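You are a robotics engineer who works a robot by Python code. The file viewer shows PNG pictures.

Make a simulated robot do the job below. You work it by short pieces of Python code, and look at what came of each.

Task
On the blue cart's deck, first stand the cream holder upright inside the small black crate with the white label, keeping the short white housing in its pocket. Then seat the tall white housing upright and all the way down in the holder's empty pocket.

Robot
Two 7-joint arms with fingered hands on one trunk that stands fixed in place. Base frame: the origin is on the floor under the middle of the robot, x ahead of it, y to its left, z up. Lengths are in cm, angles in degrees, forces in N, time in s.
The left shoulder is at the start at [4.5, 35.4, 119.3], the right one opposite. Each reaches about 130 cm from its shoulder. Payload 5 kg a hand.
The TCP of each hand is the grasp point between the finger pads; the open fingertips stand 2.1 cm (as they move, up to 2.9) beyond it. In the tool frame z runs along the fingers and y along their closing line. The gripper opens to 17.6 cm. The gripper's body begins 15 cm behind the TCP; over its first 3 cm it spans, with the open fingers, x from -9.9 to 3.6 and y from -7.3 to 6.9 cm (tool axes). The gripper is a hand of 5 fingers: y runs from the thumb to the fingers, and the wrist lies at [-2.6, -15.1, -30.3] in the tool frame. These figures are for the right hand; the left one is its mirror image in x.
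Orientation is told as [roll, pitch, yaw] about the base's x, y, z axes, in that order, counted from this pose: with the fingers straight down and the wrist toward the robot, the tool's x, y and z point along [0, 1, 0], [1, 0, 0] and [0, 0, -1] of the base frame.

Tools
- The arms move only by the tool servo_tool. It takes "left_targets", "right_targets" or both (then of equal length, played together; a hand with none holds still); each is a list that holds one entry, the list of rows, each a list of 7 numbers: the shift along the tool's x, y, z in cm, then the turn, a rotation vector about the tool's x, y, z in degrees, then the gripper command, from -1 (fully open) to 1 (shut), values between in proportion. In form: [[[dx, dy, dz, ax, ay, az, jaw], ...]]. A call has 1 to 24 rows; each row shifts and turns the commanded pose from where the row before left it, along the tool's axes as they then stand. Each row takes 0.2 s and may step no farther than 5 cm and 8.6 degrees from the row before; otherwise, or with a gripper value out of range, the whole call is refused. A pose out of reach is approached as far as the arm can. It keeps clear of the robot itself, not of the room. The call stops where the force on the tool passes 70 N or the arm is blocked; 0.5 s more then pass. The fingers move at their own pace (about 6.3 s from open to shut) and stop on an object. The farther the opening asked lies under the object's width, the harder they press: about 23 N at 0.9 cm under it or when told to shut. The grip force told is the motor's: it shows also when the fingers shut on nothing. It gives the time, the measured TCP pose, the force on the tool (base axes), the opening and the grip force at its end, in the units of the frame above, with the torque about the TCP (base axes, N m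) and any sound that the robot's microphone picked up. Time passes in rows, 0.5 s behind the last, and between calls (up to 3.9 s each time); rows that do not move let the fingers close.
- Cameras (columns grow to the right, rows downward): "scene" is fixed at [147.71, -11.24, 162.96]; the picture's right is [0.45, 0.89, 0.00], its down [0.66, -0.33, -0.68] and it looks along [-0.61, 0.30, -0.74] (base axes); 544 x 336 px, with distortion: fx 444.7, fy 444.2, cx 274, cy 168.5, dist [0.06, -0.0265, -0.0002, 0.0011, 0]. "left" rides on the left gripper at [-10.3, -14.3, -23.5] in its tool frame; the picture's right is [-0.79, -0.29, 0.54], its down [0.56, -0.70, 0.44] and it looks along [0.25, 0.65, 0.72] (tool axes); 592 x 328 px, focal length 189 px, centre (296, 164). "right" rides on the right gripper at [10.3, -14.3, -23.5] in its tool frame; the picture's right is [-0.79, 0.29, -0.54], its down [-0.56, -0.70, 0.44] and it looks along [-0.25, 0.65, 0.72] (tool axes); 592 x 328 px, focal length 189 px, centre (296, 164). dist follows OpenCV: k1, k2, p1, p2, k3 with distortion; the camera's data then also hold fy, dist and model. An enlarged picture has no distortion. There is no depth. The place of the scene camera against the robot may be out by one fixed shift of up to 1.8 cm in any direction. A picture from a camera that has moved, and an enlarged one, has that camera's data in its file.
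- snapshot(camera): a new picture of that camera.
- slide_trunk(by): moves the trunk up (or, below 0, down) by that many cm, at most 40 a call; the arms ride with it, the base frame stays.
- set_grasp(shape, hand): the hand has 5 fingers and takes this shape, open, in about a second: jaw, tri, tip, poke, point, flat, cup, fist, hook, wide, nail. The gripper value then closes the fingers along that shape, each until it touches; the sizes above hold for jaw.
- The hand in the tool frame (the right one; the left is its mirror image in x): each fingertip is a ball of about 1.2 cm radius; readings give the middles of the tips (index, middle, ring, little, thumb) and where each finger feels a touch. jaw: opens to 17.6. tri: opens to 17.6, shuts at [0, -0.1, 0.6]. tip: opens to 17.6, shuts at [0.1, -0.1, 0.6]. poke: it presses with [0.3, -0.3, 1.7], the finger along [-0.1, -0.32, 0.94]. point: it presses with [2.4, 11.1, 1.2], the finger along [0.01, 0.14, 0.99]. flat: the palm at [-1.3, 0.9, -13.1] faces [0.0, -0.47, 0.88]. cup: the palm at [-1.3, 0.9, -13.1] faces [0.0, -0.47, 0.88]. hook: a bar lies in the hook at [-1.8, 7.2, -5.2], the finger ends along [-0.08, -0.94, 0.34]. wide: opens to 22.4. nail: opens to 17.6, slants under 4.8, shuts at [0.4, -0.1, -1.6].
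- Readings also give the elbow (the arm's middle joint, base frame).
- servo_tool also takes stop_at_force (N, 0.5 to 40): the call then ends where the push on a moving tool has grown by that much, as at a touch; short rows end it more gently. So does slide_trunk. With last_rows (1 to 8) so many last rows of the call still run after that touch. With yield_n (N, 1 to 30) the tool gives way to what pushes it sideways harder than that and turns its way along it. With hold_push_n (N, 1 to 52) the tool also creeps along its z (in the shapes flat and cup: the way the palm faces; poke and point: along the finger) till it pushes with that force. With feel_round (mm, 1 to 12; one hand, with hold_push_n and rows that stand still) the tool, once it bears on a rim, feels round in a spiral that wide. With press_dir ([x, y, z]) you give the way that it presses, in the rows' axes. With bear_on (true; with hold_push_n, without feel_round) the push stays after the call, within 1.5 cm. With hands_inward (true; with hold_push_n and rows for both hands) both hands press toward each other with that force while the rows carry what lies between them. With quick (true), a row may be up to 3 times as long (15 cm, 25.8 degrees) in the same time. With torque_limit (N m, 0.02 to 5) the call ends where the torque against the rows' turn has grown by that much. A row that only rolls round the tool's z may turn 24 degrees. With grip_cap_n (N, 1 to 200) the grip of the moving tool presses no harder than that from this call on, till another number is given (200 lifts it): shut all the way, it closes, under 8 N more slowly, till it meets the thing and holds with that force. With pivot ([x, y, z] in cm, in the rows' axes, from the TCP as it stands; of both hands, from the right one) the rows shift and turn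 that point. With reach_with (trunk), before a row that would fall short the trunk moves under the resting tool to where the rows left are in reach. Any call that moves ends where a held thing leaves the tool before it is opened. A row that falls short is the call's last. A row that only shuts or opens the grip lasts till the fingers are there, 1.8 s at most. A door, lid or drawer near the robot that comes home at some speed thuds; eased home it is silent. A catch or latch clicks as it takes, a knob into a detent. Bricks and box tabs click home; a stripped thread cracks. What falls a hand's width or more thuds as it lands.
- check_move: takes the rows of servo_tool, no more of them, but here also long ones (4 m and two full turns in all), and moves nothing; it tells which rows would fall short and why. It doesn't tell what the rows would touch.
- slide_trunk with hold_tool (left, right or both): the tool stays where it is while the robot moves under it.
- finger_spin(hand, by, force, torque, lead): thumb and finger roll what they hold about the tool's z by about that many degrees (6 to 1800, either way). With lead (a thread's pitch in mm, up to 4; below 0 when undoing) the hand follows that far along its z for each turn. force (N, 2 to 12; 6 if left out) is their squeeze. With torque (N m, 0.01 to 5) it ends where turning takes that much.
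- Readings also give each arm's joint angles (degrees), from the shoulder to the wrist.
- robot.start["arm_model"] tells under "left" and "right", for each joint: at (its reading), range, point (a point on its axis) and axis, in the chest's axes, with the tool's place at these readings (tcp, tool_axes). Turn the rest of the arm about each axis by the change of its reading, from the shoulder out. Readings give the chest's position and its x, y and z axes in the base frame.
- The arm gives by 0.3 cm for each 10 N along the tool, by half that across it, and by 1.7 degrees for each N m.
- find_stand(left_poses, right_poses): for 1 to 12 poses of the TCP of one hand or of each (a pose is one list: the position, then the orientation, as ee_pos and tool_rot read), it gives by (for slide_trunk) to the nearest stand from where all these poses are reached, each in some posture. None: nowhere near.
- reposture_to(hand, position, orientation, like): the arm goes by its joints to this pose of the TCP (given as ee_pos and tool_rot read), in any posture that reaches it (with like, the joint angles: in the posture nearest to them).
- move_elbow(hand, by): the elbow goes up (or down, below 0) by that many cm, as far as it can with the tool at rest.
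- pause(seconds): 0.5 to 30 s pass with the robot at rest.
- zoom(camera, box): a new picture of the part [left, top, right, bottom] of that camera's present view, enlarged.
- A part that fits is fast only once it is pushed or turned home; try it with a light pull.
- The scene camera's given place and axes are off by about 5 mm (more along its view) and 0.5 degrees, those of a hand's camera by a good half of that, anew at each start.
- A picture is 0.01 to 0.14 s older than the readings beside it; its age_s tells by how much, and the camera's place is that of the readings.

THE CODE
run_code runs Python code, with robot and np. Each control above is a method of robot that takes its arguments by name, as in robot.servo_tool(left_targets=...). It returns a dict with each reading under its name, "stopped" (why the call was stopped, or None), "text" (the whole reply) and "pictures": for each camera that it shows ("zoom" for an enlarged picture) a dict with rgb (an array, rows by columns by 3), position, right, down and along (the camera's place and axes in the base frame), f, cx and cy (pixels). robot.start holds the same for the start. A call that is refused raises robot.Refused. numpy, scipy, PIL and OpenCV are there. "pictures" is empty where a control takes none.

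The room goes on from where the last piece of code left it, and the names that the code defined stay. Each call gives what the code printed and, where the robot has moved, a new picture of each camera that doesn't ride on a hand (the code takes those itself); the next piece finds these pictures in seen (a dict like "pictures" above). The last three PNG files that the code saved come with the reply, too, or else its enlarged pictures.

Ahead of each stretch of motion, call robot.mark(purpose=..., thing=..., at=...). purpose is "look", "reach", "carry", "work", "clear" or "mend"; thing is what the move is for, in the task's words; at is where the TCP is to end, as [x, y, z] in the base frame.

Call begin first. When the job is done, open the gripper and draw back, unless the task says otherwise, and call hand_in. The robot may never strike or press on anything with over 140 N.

Request:
begin()

```text
The code runs in /workdir/runs/start0.
time_s: 0.0
left_ee_pos: [77.69, 45.74, 87.4]
left_tool_rot: [0.2, 0.1, 0.0]
left_wrist_force: [-0.2, 0.8, -1.2]
left_wrist_torque: [-0.01, -0.01, 0.01]
left_grip_width: 17.54
left_gripper_force: 0.1
left_shape: jaw
left_fingertips: [[-1.16, 10.0, 0.65], [1.93, 10.0, 0.73], [4.75, 10.22, 0.05], [7.47, 9.83, -3.3], [0.0, -10.06, 0.37]]
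left_joint angles: [38.7, 27.3, -3.6, 114.9, 28.0, -105.9, 14.6]
left_elbow: [31.85, 58.04, 83.89]
right_ee_pos: [74.62, -7.17, 88.04]
right_tool_rot: [0.0, -0.1, 0.0]
right_wrist_force: [0.0, -0.5, -0.1]
right_wrist_torque: [0.02, -0.02, -0.06]
right_grip_width: 17.58
right_gripper_force: 0.1
right_shape: jaw
right_fingertips: [[1.12, 9.94, 0.55], [-1.87, 10.0, 0.72], [-4.79, 10.07, 0.05], [-7.55, 9.83, -3.17], [-0.07, -10.13, 0.38]]
right_joint angles: [54.2, 9.6, -42.2, 112.9, 15.8, -113.8, 47.6]
right_elbow: [43.53, -41.01, 88.66]
trunk travel left (down, up): [-35.3, 44.8]
chest position: [4.15, 0.05, 119.4]
chest axes: [[0.9937, 0.0004, -0.1118], [-0.0004, 1.0, -0.0001], [0.1118, 0.0001, 0.9937]]
at 0 s; pictures: scene
```

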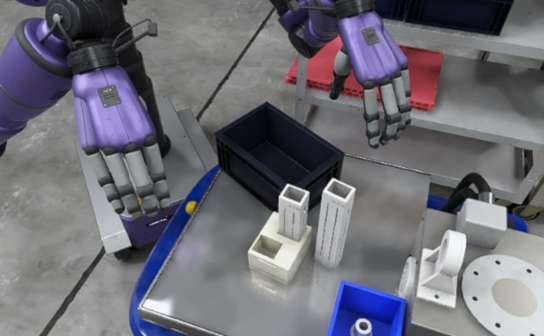

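```python
from PIL import Image
import json
print(robot.start.keys())
p=robot.start['pictures']['scene']
print({k:v for k,v in p.items() if k!='rgb'})
print(robot.start['arm_model'])
z=robot.zoom(camera='scene',box=[200,90,380,300])
print({k:v for k,v in z['pictures']['zoom'].items() if k!='rgb'}, z['pictures']['zoom']['rgb'].shape)
Z0=z['pictures']['zoom']
Image.fromarray(Z0['rgb']).save('z0.png')
L0=robot.snapshot(camera='left')['pictures']['left']
R0=robot.snapshot(camera='right')['pictures']['right']
for n,P in (('l0',L0),('r0',R0)):
    print({k:v for k,v in P.items() if k!='rgb'})
    Image.fromarray(P['rgb']).resize((1184,656),Image.LANCZOS).save(n+'.png')
```

```text
dict_keys(['stopped', 'text', 'time_s', 'left_ee_pos', 'left_tool_rot', 'left_wrist_force', 'left_wrist_torque', 'left_grip_width', 'left_gripper_force', 'left_shape', 'left_fingertips', 'left_joint angles', 'left_elbow', 'right_ee_pos', 'right_tool_rot', 'right_wrist_force', 'right_wrist_torque', 'right_grip_width', 'right_gripper_force', 'right_shape', 'right_fingertips', 'right_joint angles', 'right_elbow', 'trunk travel left (down, up)', 'chest position', 'chest axes', 'pictures', 'arm_model'])
{'position': array([147.71, -11.24, 162.96]), 'right': array([0.4464, 0.8948, 0.    ]), 'down': array([ 0.6592, -0.3288, -0.6763]), 'along': array([-0.6052,  0.3019, -0.7366]), 'f': 444.7, 'cx': 274.0, 'cy': 168.5, 'fy': 444.2, 'dist': array([ 0.06  , -0.0265, -0.0002,  0.0011,  0.    ]), 'model': 'radial', 'age_s': 0.023}
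{'left': {'at': [38.7, 27.34, -3.57, 114.91, 27.95, -105.9, 14.63], 'range': [[-66.0, 170.0], [-23.0, 147.0], [-147.0, 147.0], [2.0, 144.0], [-164.0, 164.0], [-115.0, 115.0], [-172.0, 172.0]], 'point': [[0.28, 26.83, -0.09], [0.28, 35.4, -0.09], [8.75, 42.28, -10.35], [31.4, 58.13, -32.04], [41.53, 55.98, -20.92], [56.47, 48.35, 5.55], [60.3, 48.35, 1.61]], 'axis': [[0.0, -1.0, -0.0001], [0.7713, -0.0001, 0.6365], [-0.5654, -0.4593, 0.6851], [0.2437, -0.8865, -0.3932], [-0.4766, 0.2436, -0.8447], [-0.1806, -0.9675, -0.1771], [-0.6969, -0.0012, 0.7172]], 'slides': [False, False, False, False, False, False, False], 'tcp': [75.2, 45.76, -22.6], 'tool_axes': [[-0.0005, 1.0, 0.0011], [0.9922, 0.0004, 0.1249], [0.1249, 0.0012, -0.9922]]}, 'right': {'at': [54.23, 9.61, -42.24, 112.94, 15.76, -113.83, 47.63], 'range': [[-66.0, 170.0], [-23.0, 147.0], [-147.0, 147.0], [2.0, 144.0], [-164.0, 164.0], [-115.0, 115.0], [-172.0, 172.0]], 'point': [[0.28, -26.85, -0.09], [0.28, -35.42, -0.1], [12.39, -37.92, -8.55], [42.52, -41.32, -26.29], [48.36, -30.98, -16.81], [53.38, -9.81, 5.74], [57.22, -9.81, 1.8]], 'axis': [[0.0, -1.0, -0.0001], [-0.5727, 0.0001, -0.8198], [0.8082, -0.1669, -0.5647], [0.2837, -0.73, 0.6218], [0.1602, 0.6754, 0.7198], [0.5298, -0.6742, 0.5147], [0.6972, 0.0005, -0.7169]], 'slides': [False, False, False, False, False, False, False], 'tcp': [72.13, -7.17, -22.39], 'tool_axes': [[-0.0001, 1.0, 0.0006], [0.9921, 0.0, 0.1253], [0.1253, 0.0006, -0.9921]]}}
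{'position': array([147.71, -11.24, 162.96]), 'right': array([0.4464, 0.8948, 0.    ]), 'down': array([ 0.6592, -0.3288, -0.6763]), 'along': array([-0.6052,  0.3019, -0.7366]), 'f': 706.6, 'cx': 246.8, 'cy': 124.5, 'age_s': 0.023} (333, 544, 3)
{'position': array([ 63.43,  35.47, 111.03]), 'right': array([-0.2865, -0.7911, -0.5404]), 'down': array([-0.7035,  0.5566, -0.442 ]), 'along': array([ 0.6505,  0.2536, -0.7159]), 'f': 188.8, 'cx': 296.0, 'cy': 164.0, 'age_s': 0.038}
{'position': array([ 60.35,   3.12, 111.58]), 'right': array([ 0.2874, -0.7908,  0.5405]), 'down': array([-0.7027, -0.5575, -0.442 ]), 'along': array([ 0.6508, -0.2528, -0.7159]), 'f': 188.8, 'cx': 296.0, 'cy': 164.0, 'age_s': 0.039}
at 0 s; pictures: z0.png, l0.png, r0.png
```

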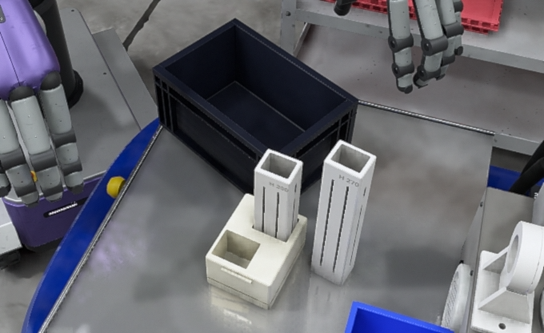

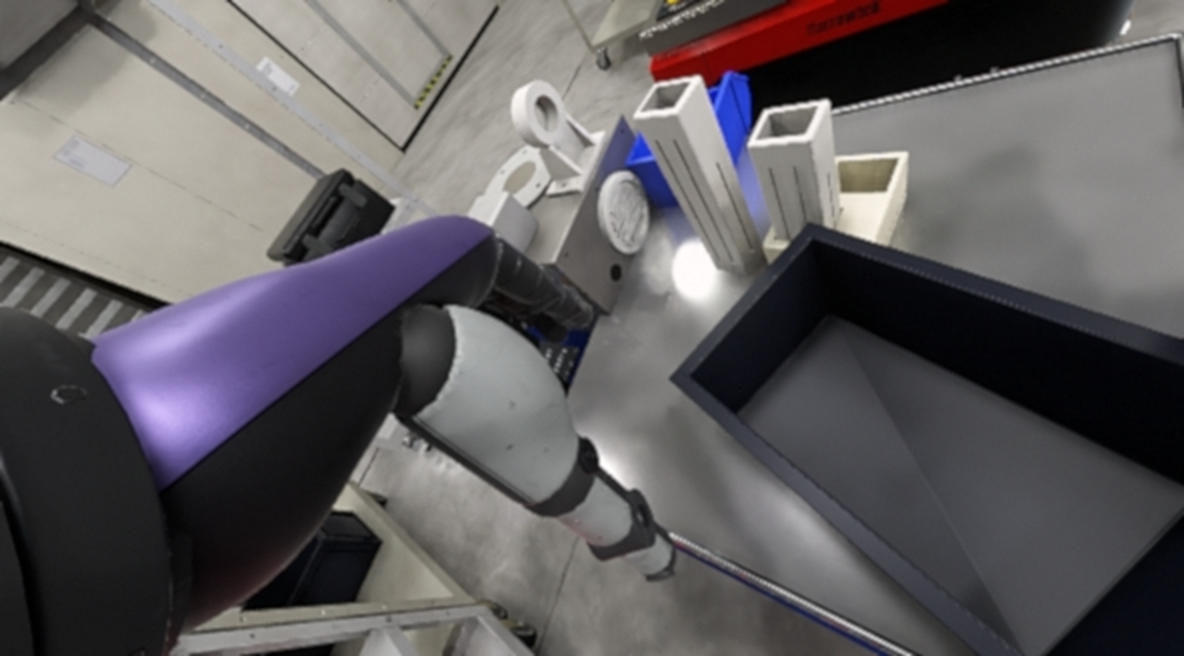

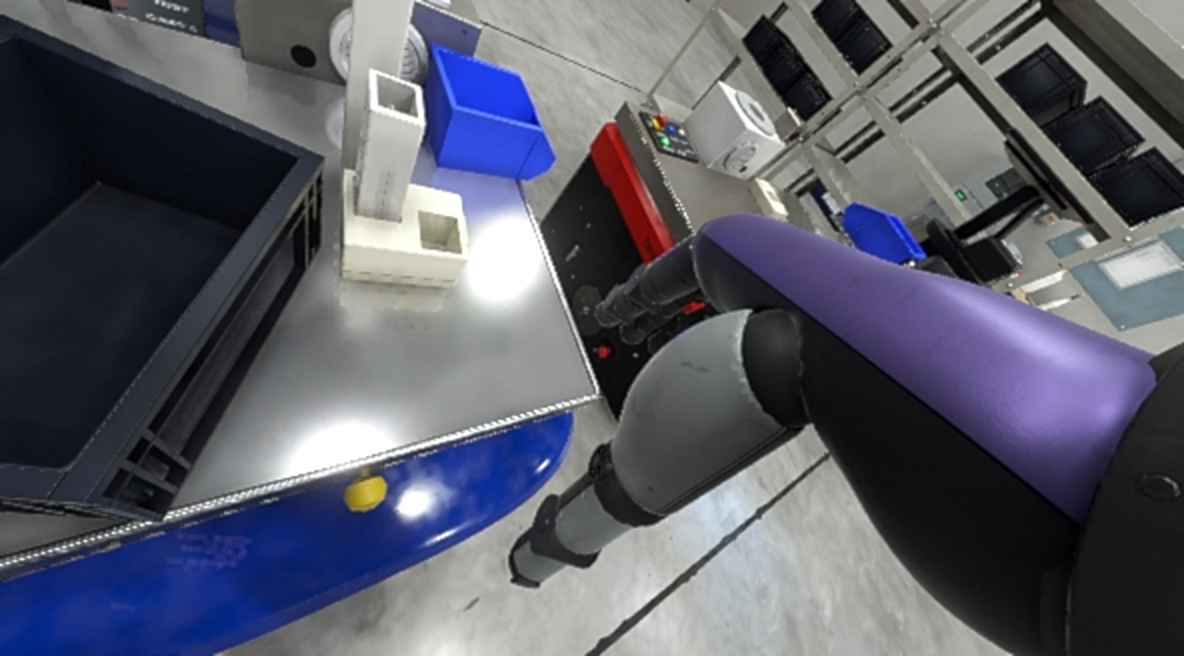

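```python
import cv2
def zoom(cam,box,name,s=2):
    P=robot.zoom(camera=cam,box=box)['pictures']['zoom']
    im=Image.fromarray(P['rgb']); im=im.resize((im.width*s,im.height*s),Image.BICUBIC); im.save(name+'.png')
    P['s']=s
    print(name,P['rgb'].shape,{k:v for k,v in P.items() if k!='rgb'})
    return P
S1=zoom('scene',[235,170,365,290],'s1',3)
L1=zoom('left',[305,25,465,145],'l1',3)
R1=zoom('right',[140,0,260,150],'r1',3)
```

```text
s1 (333, 544, 3) {'position': array([147.71, -11.24, 162.96]), 'right': array([0.4464, 0.8948, 0.    ]), 'down': array([ 0.6592, -0.3288, -0.6763]), 'along': array([-0.6052,  0.3019, -0.7366]), 'f': 1238.2, 'cx': 199.9, 'cy': -4.4, 'age_s': 0.023, 's': 3}
l1 (328, 592, 3) {'position': array([ 63.43,  35.47, 111.03]), 'right': array([-0.2865, -0.7911, -0.5404]), 'down': array([-0.7035,  0.5566, -0.442 ]), 'along': array([ 0.6505,  0.2536, -0.7159]), 'f': 515.9, 'cx': 52.7, 'cy': 379.9, 'age_s': 0.038, 's': 3}
r1 (328, 592, 3) {'position': array([ 60.35,   3.12, 111.58]), 'right': array([ 0.2874, -0.7908,  0.5405]), 'down': array([-0.7027, -0.5575, -0.442 ]), 'along': array([ 0.6508, -0.2528, -0.7159]), 'f': 412.8, 'cx': 505.9, 'cy': 358.6, 'age_s': 0.039, 's': 3}
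at 0 s; pictures: s1.png, l1.png, r1.png
```

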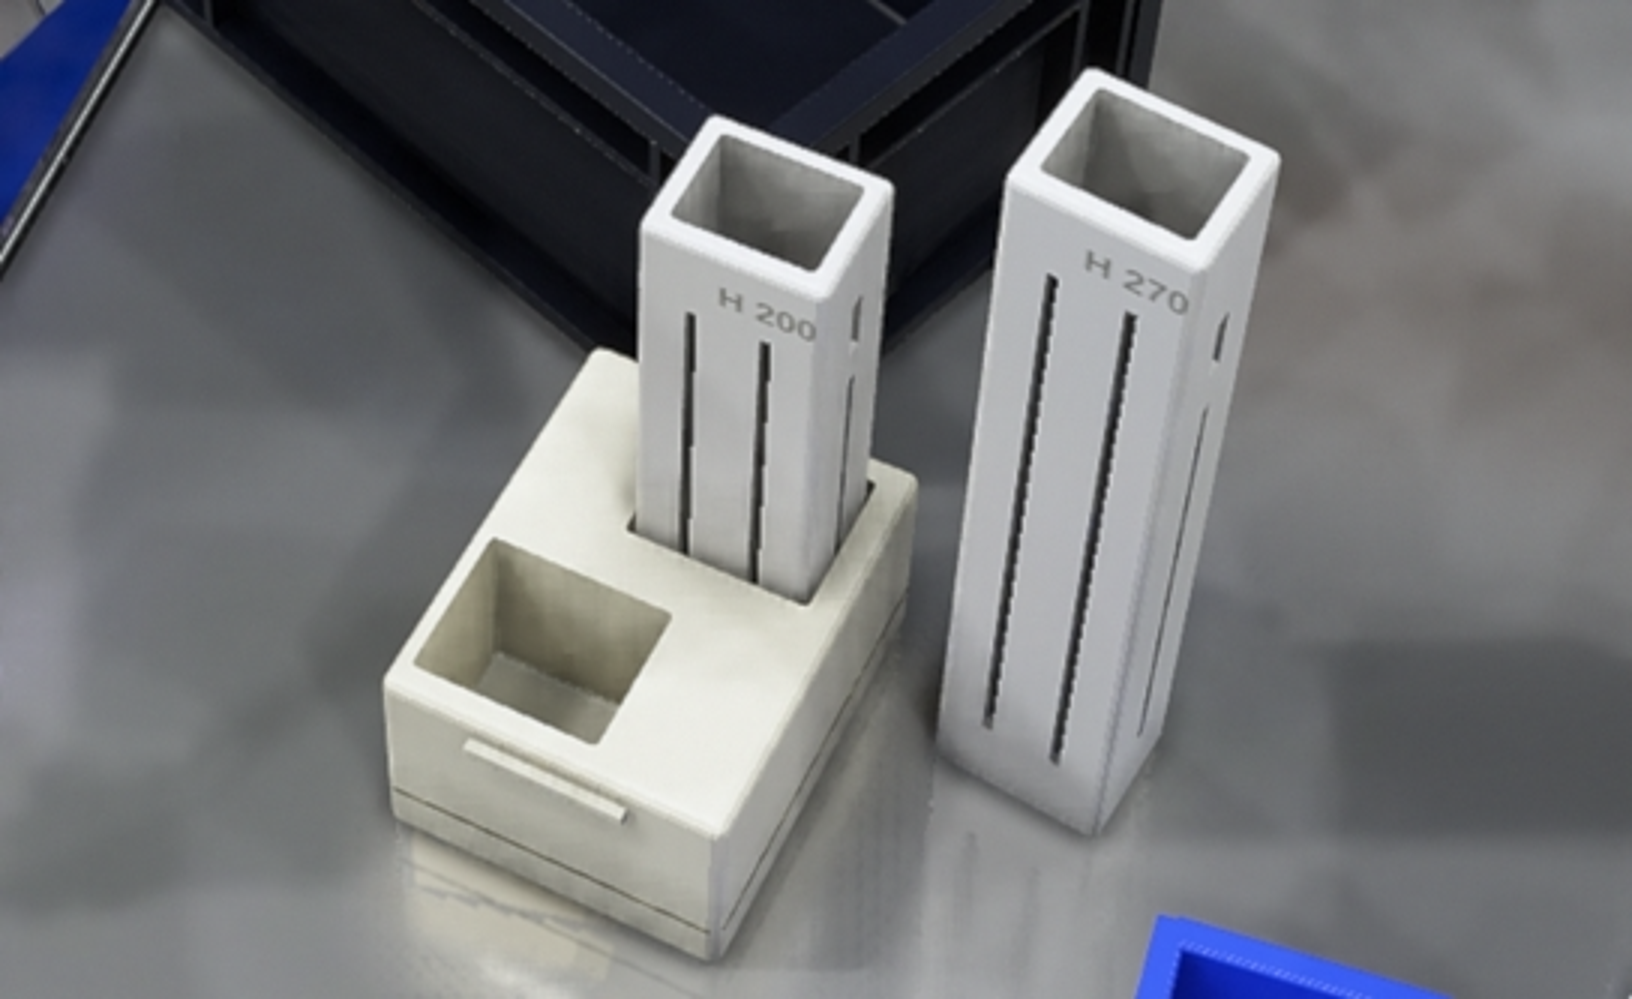

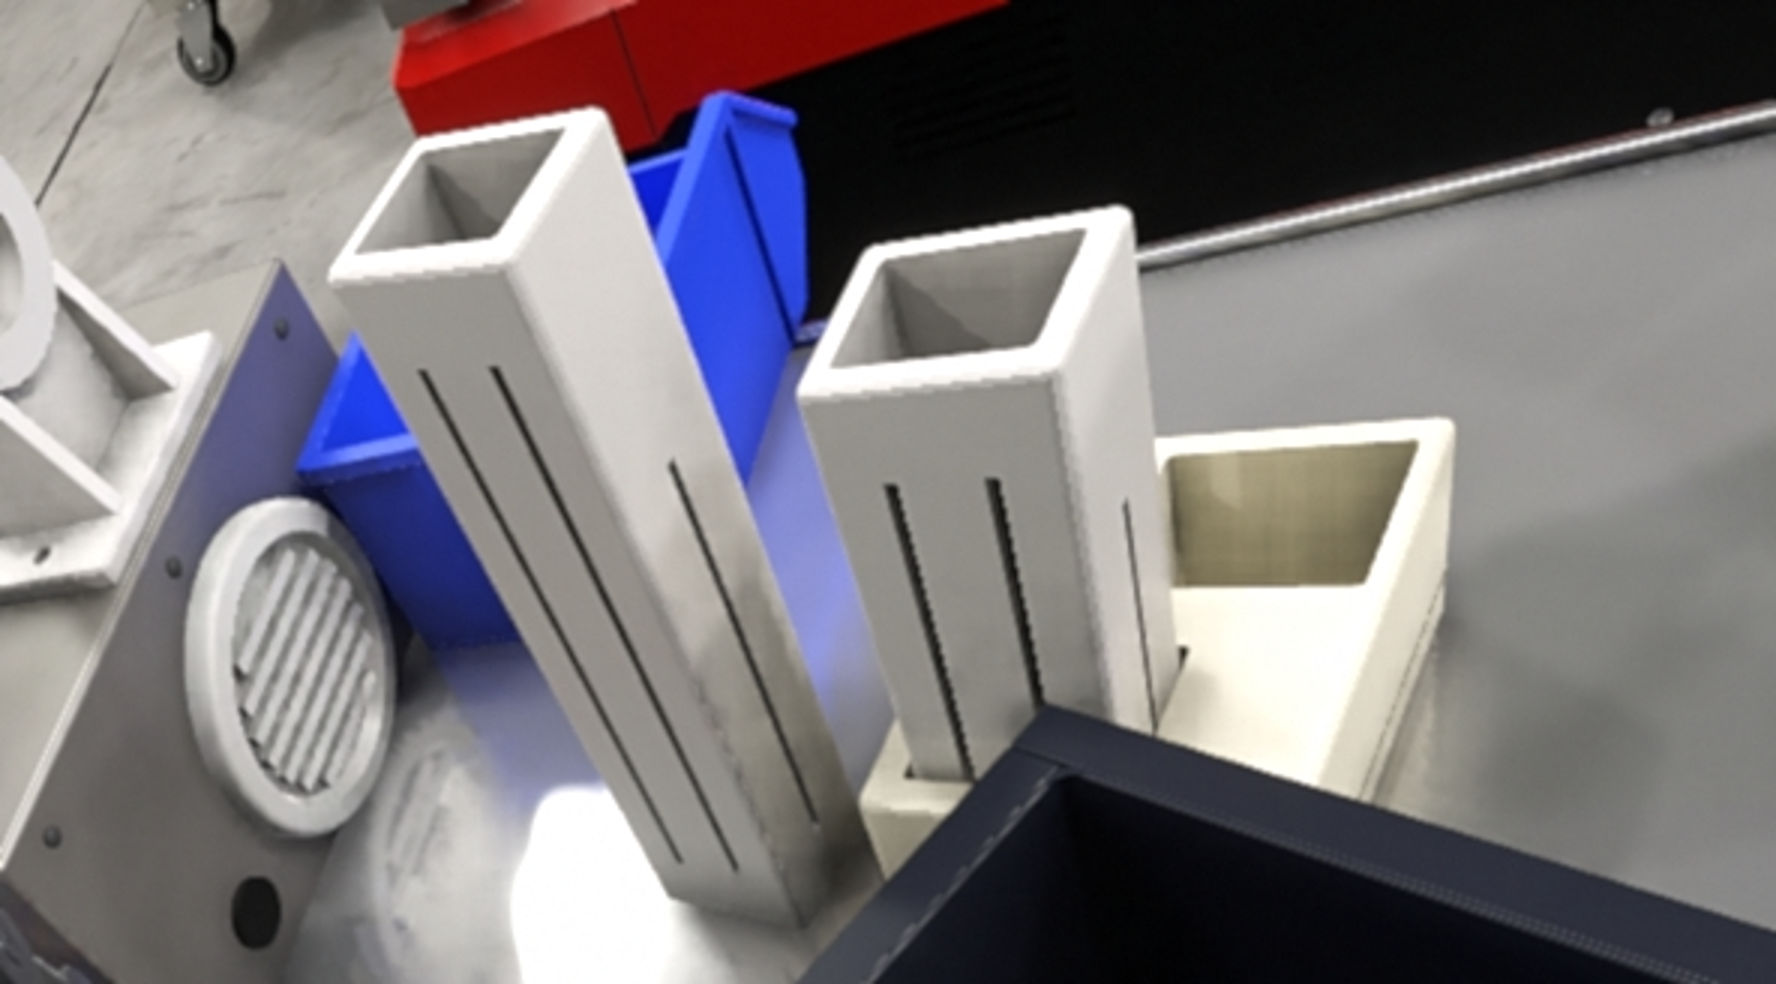

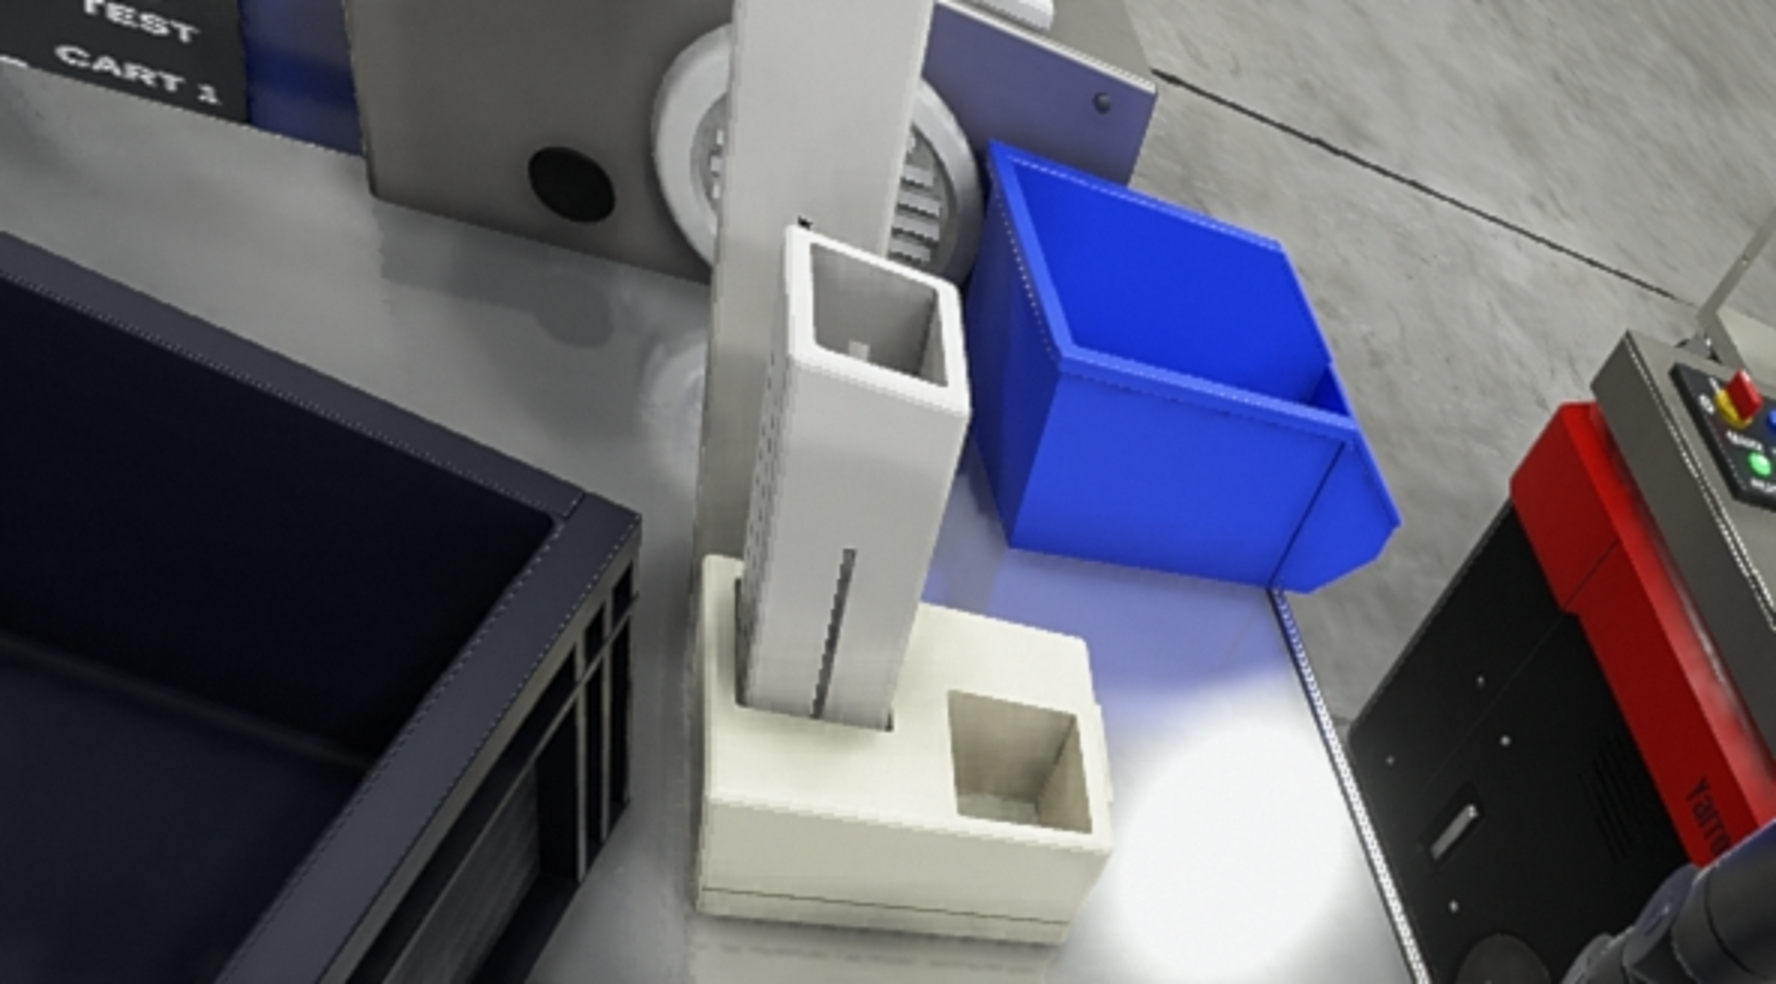

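```python
np.set_printoptions(precision=2,suppress=True,linewidth=150)
def ray(P,uv):
    s=P.get('s',1)
    u,v=uv[0]/s,uv[1]/s
    if 'dist' in P:
        K=np.array([[P['f'],0,P['cx']],[0,P['fy'],P['cy']],[0,0,1]])
        x,y=cv2.undistortPoints(np.array([[[u,v]]],float),K,P['dist'])[0,0]
    else:
        x,y=(u-P['cx'])/P['f'],(v-P['cy'])/P['f']
    d=P['along']+x*P['right']+y*P['down']
    return np.array(P['position'],float),d/np.linalg.norm(d)
def tri(obs):
    A=np.zeros((3,3));b=np.zeros(3);rs=[ray(P,uv) for P,uv in obs]
    for o,d in rs:
        M=np.eye(3)-np.outer(d,d);A+=M;b+=M@o
    X=np.linalg.solve(A,b)
    return X,[round(float(np.linalg.norm(np.cross(X-o,d))),2) for o,d in rs]
def onz(P,uv,z):
    o,d=ray(P,uv);return o+d*(z-o[2])/d[2]
def proj(P,X):
    q=np.asarray(X,float)-P['position'];s=P.get('s',1)
    zz=q@P['along']
    return np.stack([(q@P['right'])/zz*P['f']+P['cx'],(q@P['down'])/zz*P['f']+P['cy']],-1)*s
pts={
'A':[(S1,(597,346)),(R1,(703,797))],
'B':[(S1,(918,474)),(R1,(703,555)),(L1,(860,800))],
'C':[(S1,(718,838)),(R1,(1087,638))],
'D':[(S1,(383,682)),(R1,(1112,852)),(L1,(1454,417))],
'pA':[(S1,(495,538)),(R1,(957,814)),(L1,(1366,586))],
'pB':[(S1,(672,614)),(R1,(948,689))],
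'pC':[(S1,(598,744)),(R1,(1076,713)),(L1,(1167,456))],
'pD':[(S1,(413,664)),(R1,(1091,833)),(L1,(1419,440))],
'sa':[(S1,(722,133)),(R1,(815,345)),(L1,(1033,346))],
'sb':[(S1,(866,191)),(R1,(810,243)),(L1,(830,369))],
'sc':[(S1,(817,272)),(R1,(937,289)),(L1,(883,261))],
'sd':[(S1,(669,213)),(R1,(947,387)),(L1,(1088,228))],
'ta':[(S1,(1100,86)),(L1,(495,237))],
'tb':[(S1,(1250,153)),(L1,(352,256))],
'tc':[(S1,(1192,241)),(L1,(425,153))],
'td':[(S1,(1040,169)),(L1,(565,127))],
'Db':[(S1,(392,818)),(R1,(1062,944))],
'qd':[(S1,(626,529)),(R1,(892,731)),(L1,(1188,648))],
'qb':[(S1,(875,483)),(L1,(906,777)),(R1,(736,579))],
}
X={}
for k,o in pts.items():
    X[k],e=tri(o);print(k,X[k],e)
S2=zoom('scene',[205,95,355,225],'s2',3)
L2=zoom('left',[325,100,592,328],'l2',3)
R2=zoom('right',[0,0,180,270],'r2',3)
```

```text
A [85.94 19.41 71.48] [0.08, 0.08]
B [94.38 25.54 71.74] [0.37, 0.14, 0.48]
C [102.78  14.79  71.9 ] [0.02, 0.02]
D [93.83  8.39 71.71] [0.32, 0.05, 0.31]
pA [90.87 13.28 71.87] [0.37, 0.11, 0.44]
pB [95.8  16.9  71.91] [0.09, 0.09]
pC [98.5  12.91 71.92] [0.31, 0.17, 0.39]
pD [93.78  9.39 71.89] [0.29, 0.1, 0.34]
sa [90.53 20.64 85.96] [0.32, 0.13, 0.41]
sb [93.99 23.16 85.89] [0.35, 0.19, 0.47]
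sc [95.9  20.58 85.93] [0.36, 0.17, 0.46]
sd [92.44 18.04 86.  ] [0.32, 0.15, 0.39]
ta [97.67 27.53 91.47] [0.4, 0.4]
tb [101.26  29.75  91.44] [0.38, 0.38]
tc [102.93  26.93  91.37] [0.41, 0.41]
td [99.32 24.79 91.46] [0.36, 0.36]
Db [94.1   8.5  64.34] [0.07, 0.07]
qd [92.35 16.9  71.87] [0.31, 0.13, 0.4]
qb [94.15 24.21 71.83] [0.36, 0.48, 0.15]
s2 (333, 544, 3) {'position': array([147.71, -11.24, 162.96]), 'right': array([0.45, 0.89, 0.  ]), 'down': array([ 0.66, -0.33, -0.68]), 'along': array([-0.61,  0.3 , -0.74]), 'f': 1138.7, 'cx': 256.8, 'cy': 188.1, 'age_s': 0.023, 's': 3}
l2 (328, 592, 3) {'position': array([ 63.43,  35.47, 111.03]), 'right': array([-0.29, -0.79, -0.54]), 'down': array([-0.7 ,  0.56, -0.44]), 'along': array([ 0.65,  0.25, -0.72]), 'f': 271.5, 'cx': 166.2, 'cy': 92.1, 'age_s': 0.038, 's': 3}
r2 (328, 592, 3) {'position': array([ 60.35,   3.12, 111.58]), 'right': array([ 0.29, -0.79,  0.54]), 'down': array([-0.7 , -0.56, -0.44]), 'along': array([ 0.65, -0.25, -0.72]), 'f': 229.3, 'cx': 359.6, 'cy': 199.2, 'age_s': 0.039, 's': 3}
at 0 s; pictures: s2.png, l2.png, r2.png
```

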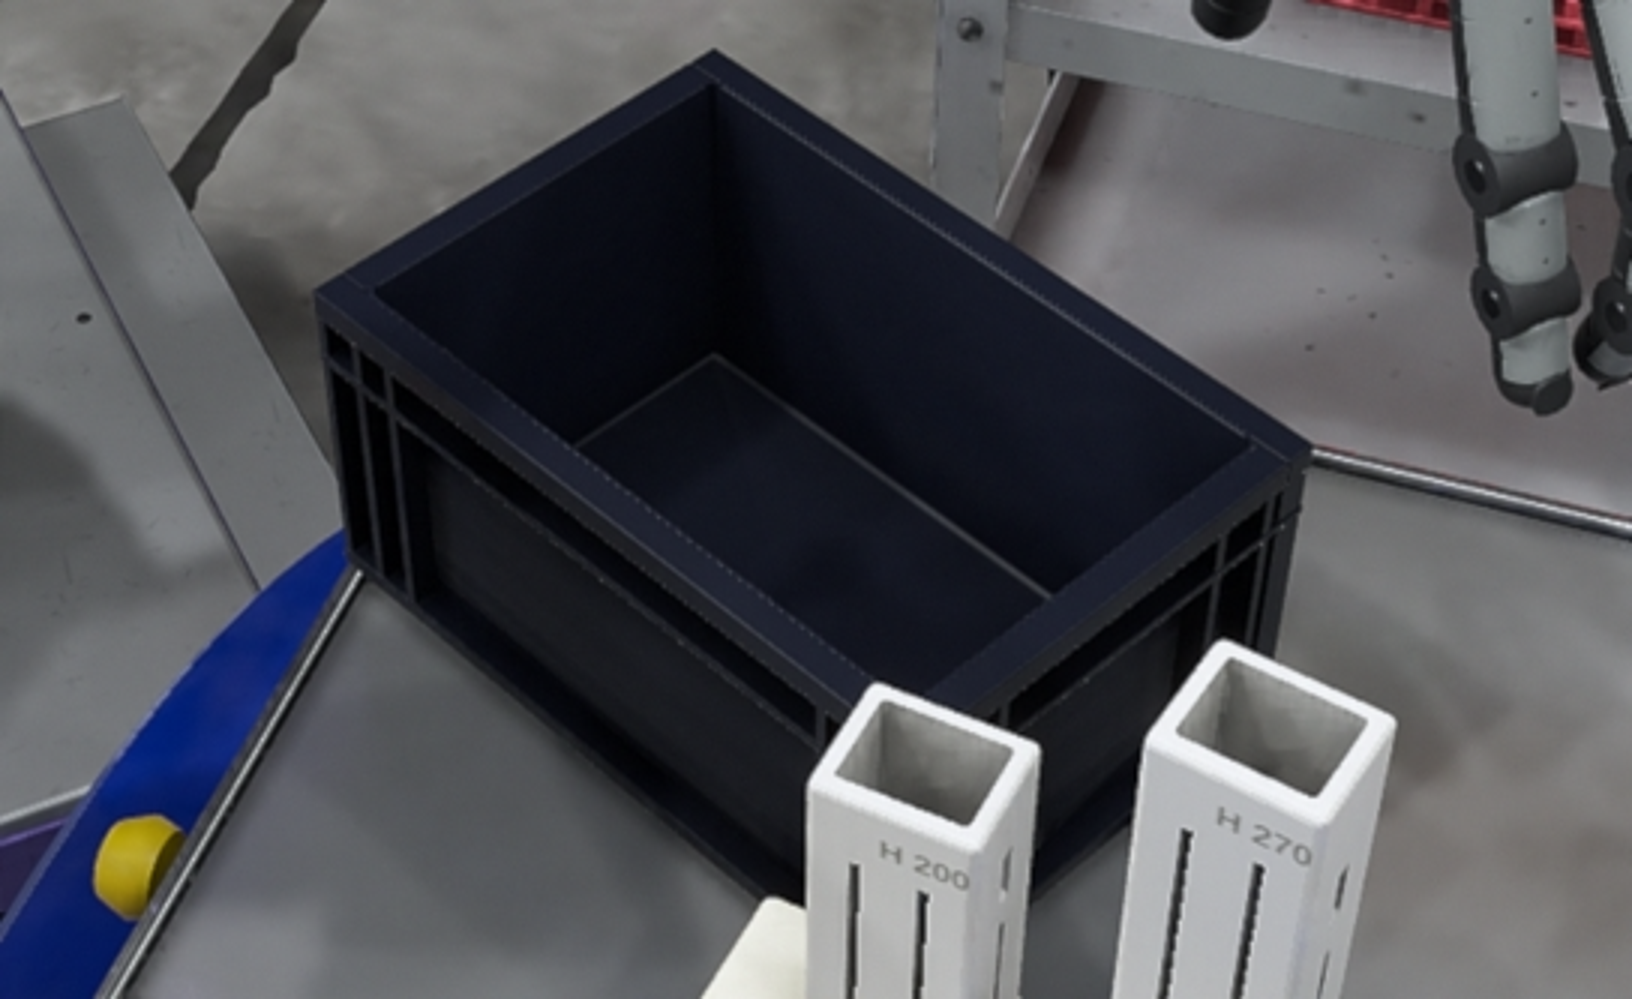

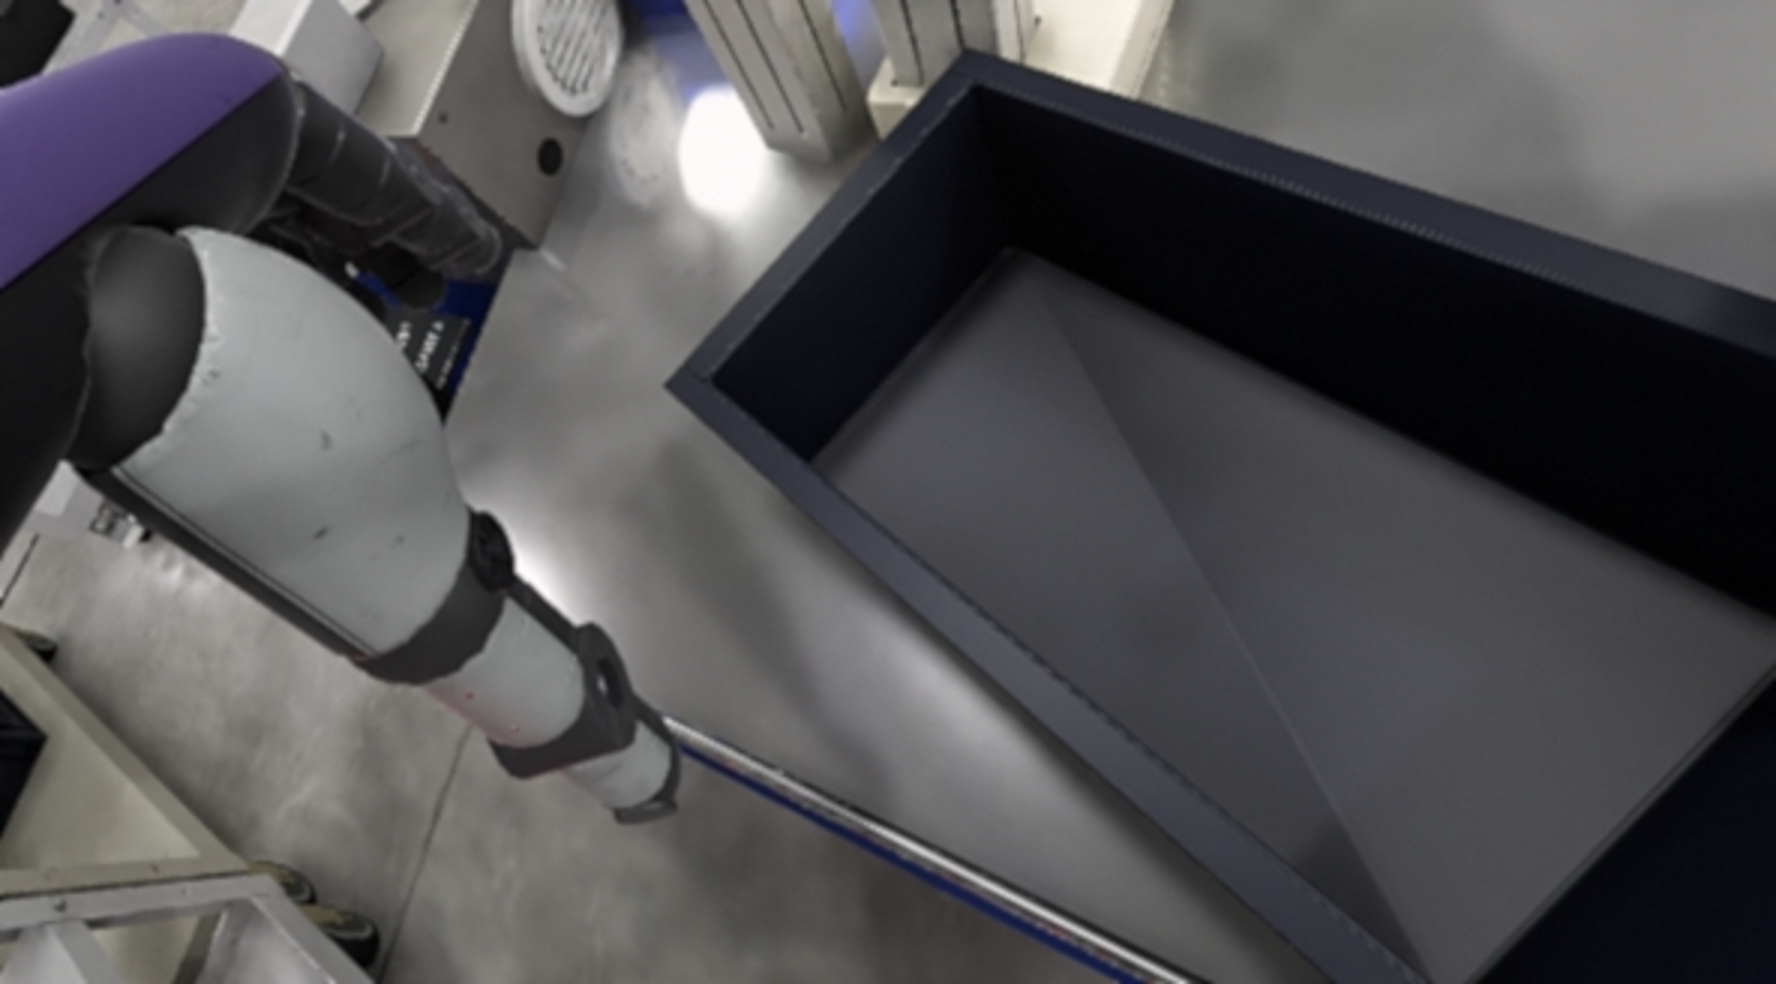

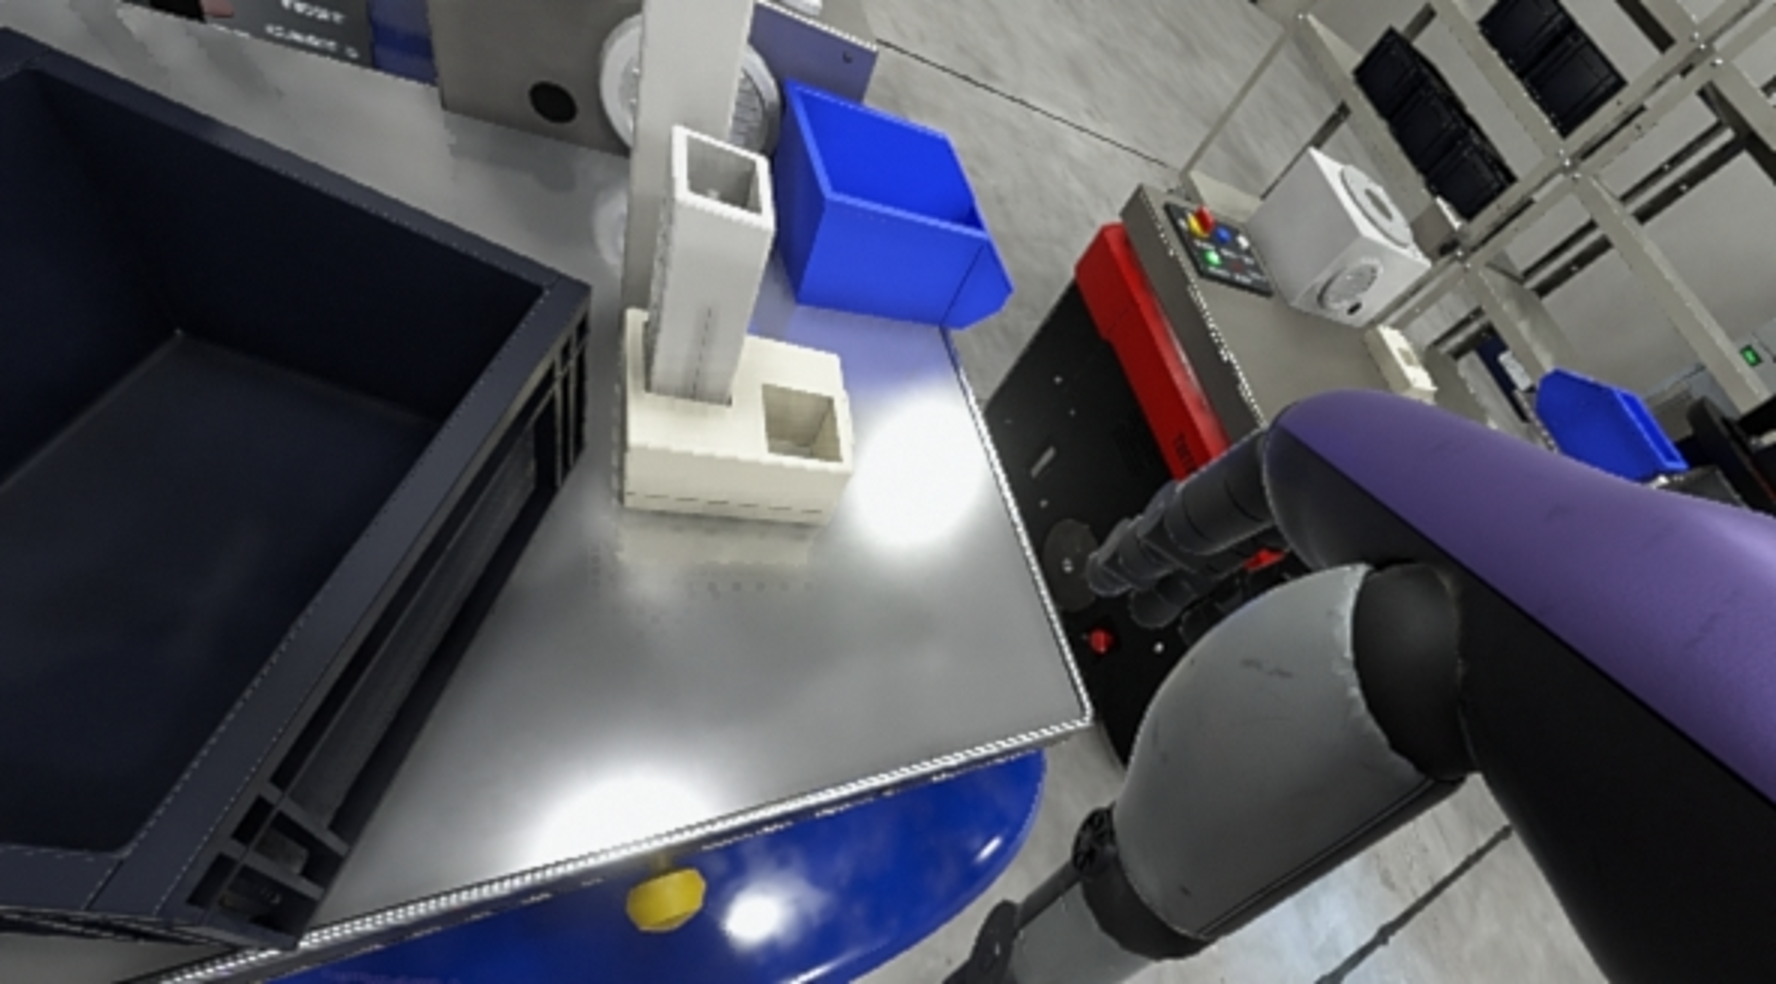

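```python
pts2={
'cNo':[(R2,(591,288)),(L2,(965,48))],
'cNi':[(R2,(545,288)),(L2,(975,83))],
'cRo':[(S2,(1313,448)),(R2,(5,27)),(L2,(664,385))],
'cRi':[(S2,(1252,445)),(R2,(30,68)),(L2,(712,378))],
'cLo':[(S2,(314,292)),(R2,(157,920))],
'cLi':[(S2,(375,291)),(R2,(125,850))],
'tb0':[(S1,(1166,742)),(L1,(668,895))],
}
for k,o in pts2.items():
    X[k],e=tri(o);print(k,X[k],e)
for z in (64.5,65,65.5):
    print(z,onz(S2,(714,354),z),onz(R2,(178,331),z),onz(L2,(1010,248),z))
zc=X['cRo'][2]
print(onz(S2,(714,47),zc),onz(S2,(714,84),zc))
print('tall bottom', onz(S1,(1097,838),64.4),onz(S1,(935,750),64.4),onz(L1,(803,926),64.4))
print('holder bottom', onz(S1,(714,962),64.4),onz(R1,(698,912),64.4))
print('ledge', tri([(S1,(463,745)),(R1,(1114,800))]), tri([(S1,(622,818)),(R1,(1100,706))]))
S3=zoom('scene',[300,180,544,336],'s3',3)
S4=zoom('scene',[40,0,290,230],'s4',3)
S5=zoom('scene',[260,0,450,160],'s5',3)
```

```text
cNo [87.45 23.01 79.5 ] [0.08, 0.08]
cNi [85.53 23.91 79.71] [0.12, 0.12]
cRo [81.81 42.13 78.9 ] [0.4, 0.37, 0.6]
cRi [80.81 40.17 79.01] [0.48, 0.34, 0.66]
cLo [59.06 14.31 78.52] [0.23, 0.23]
cLi [60.23 16.26 78.73] [0.22, 0.22]
tb0 [101.88  30.43  63.86] [0.45, 0.45]
64.5 [55.17 32.31 64.5 ] [80.91 40.67 64.5 ] [85.58 23.73 64.5 ]
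65 [55.64 32.09 65.  ] [80.69 40.27 65.  ] [85.34 23.85 65.  ]
65.5 [56.11 31.86 65.5 ] [80.47 39.87 65.5 ] [85.11 23.98 65.5 ]
[53.29 33.42 78.9 ] [55.3  32.44 78.9 ]
tall bottom [104.11  27.05  64.4 ] [99.37 24.23 64.4 ] [96.72 27.37 64.4 ]
holder bottom [102.6   14.97  64.4 ] [86.07 19.12 64.4 ]
ledge (array([96.64,  9.8 , 71.25]), [0.12, 0.12]) (array([100.68,  12.78,  71.15]), [0.14, 0.14])
s3 (333, 544, 3) {'position': array([147.71, -11.24, 162.96]), 'right': array([0.45, 0.89, 0.  ]), 'down': array([ 0.66, -0.33, -0.68]), 'along': array([-0.61,  0.3 , -0.74]), 'f': 954.5, 'cx': -39.8, 'cy': -24.4, 'age_s': 0.023, 's': 3}
s4 (333, 544, 3) {'position': array([147.71, -11.24, 162.96]), 'right': array([0.45, 0.89, 0.  ]), 'down': array([ 0.66, -0.33, -0.68]), 'along': array([-0.61,  0.3 , -0.74]), 'f': 646.9, 'cx': 400.1, 'cy': 243.3, 'age_s': 0.023, 's': 3}
s5 (333, 544, 3) {'position': array([147.71, -11.24, 162.96]), 'right': array([0.45, 0.89, 0.  ]), 'down': array([ 0.66, -0.33, -0.68]), 'along': array([-0.61,  0.3 , -0.74]), 'f': 931.1, 'cx': 104.1, 'cy': 350.3, 'age_s': 0.023, 's': 3}
at 0 s; pictures: s3.png, s4.png, s5.png
```

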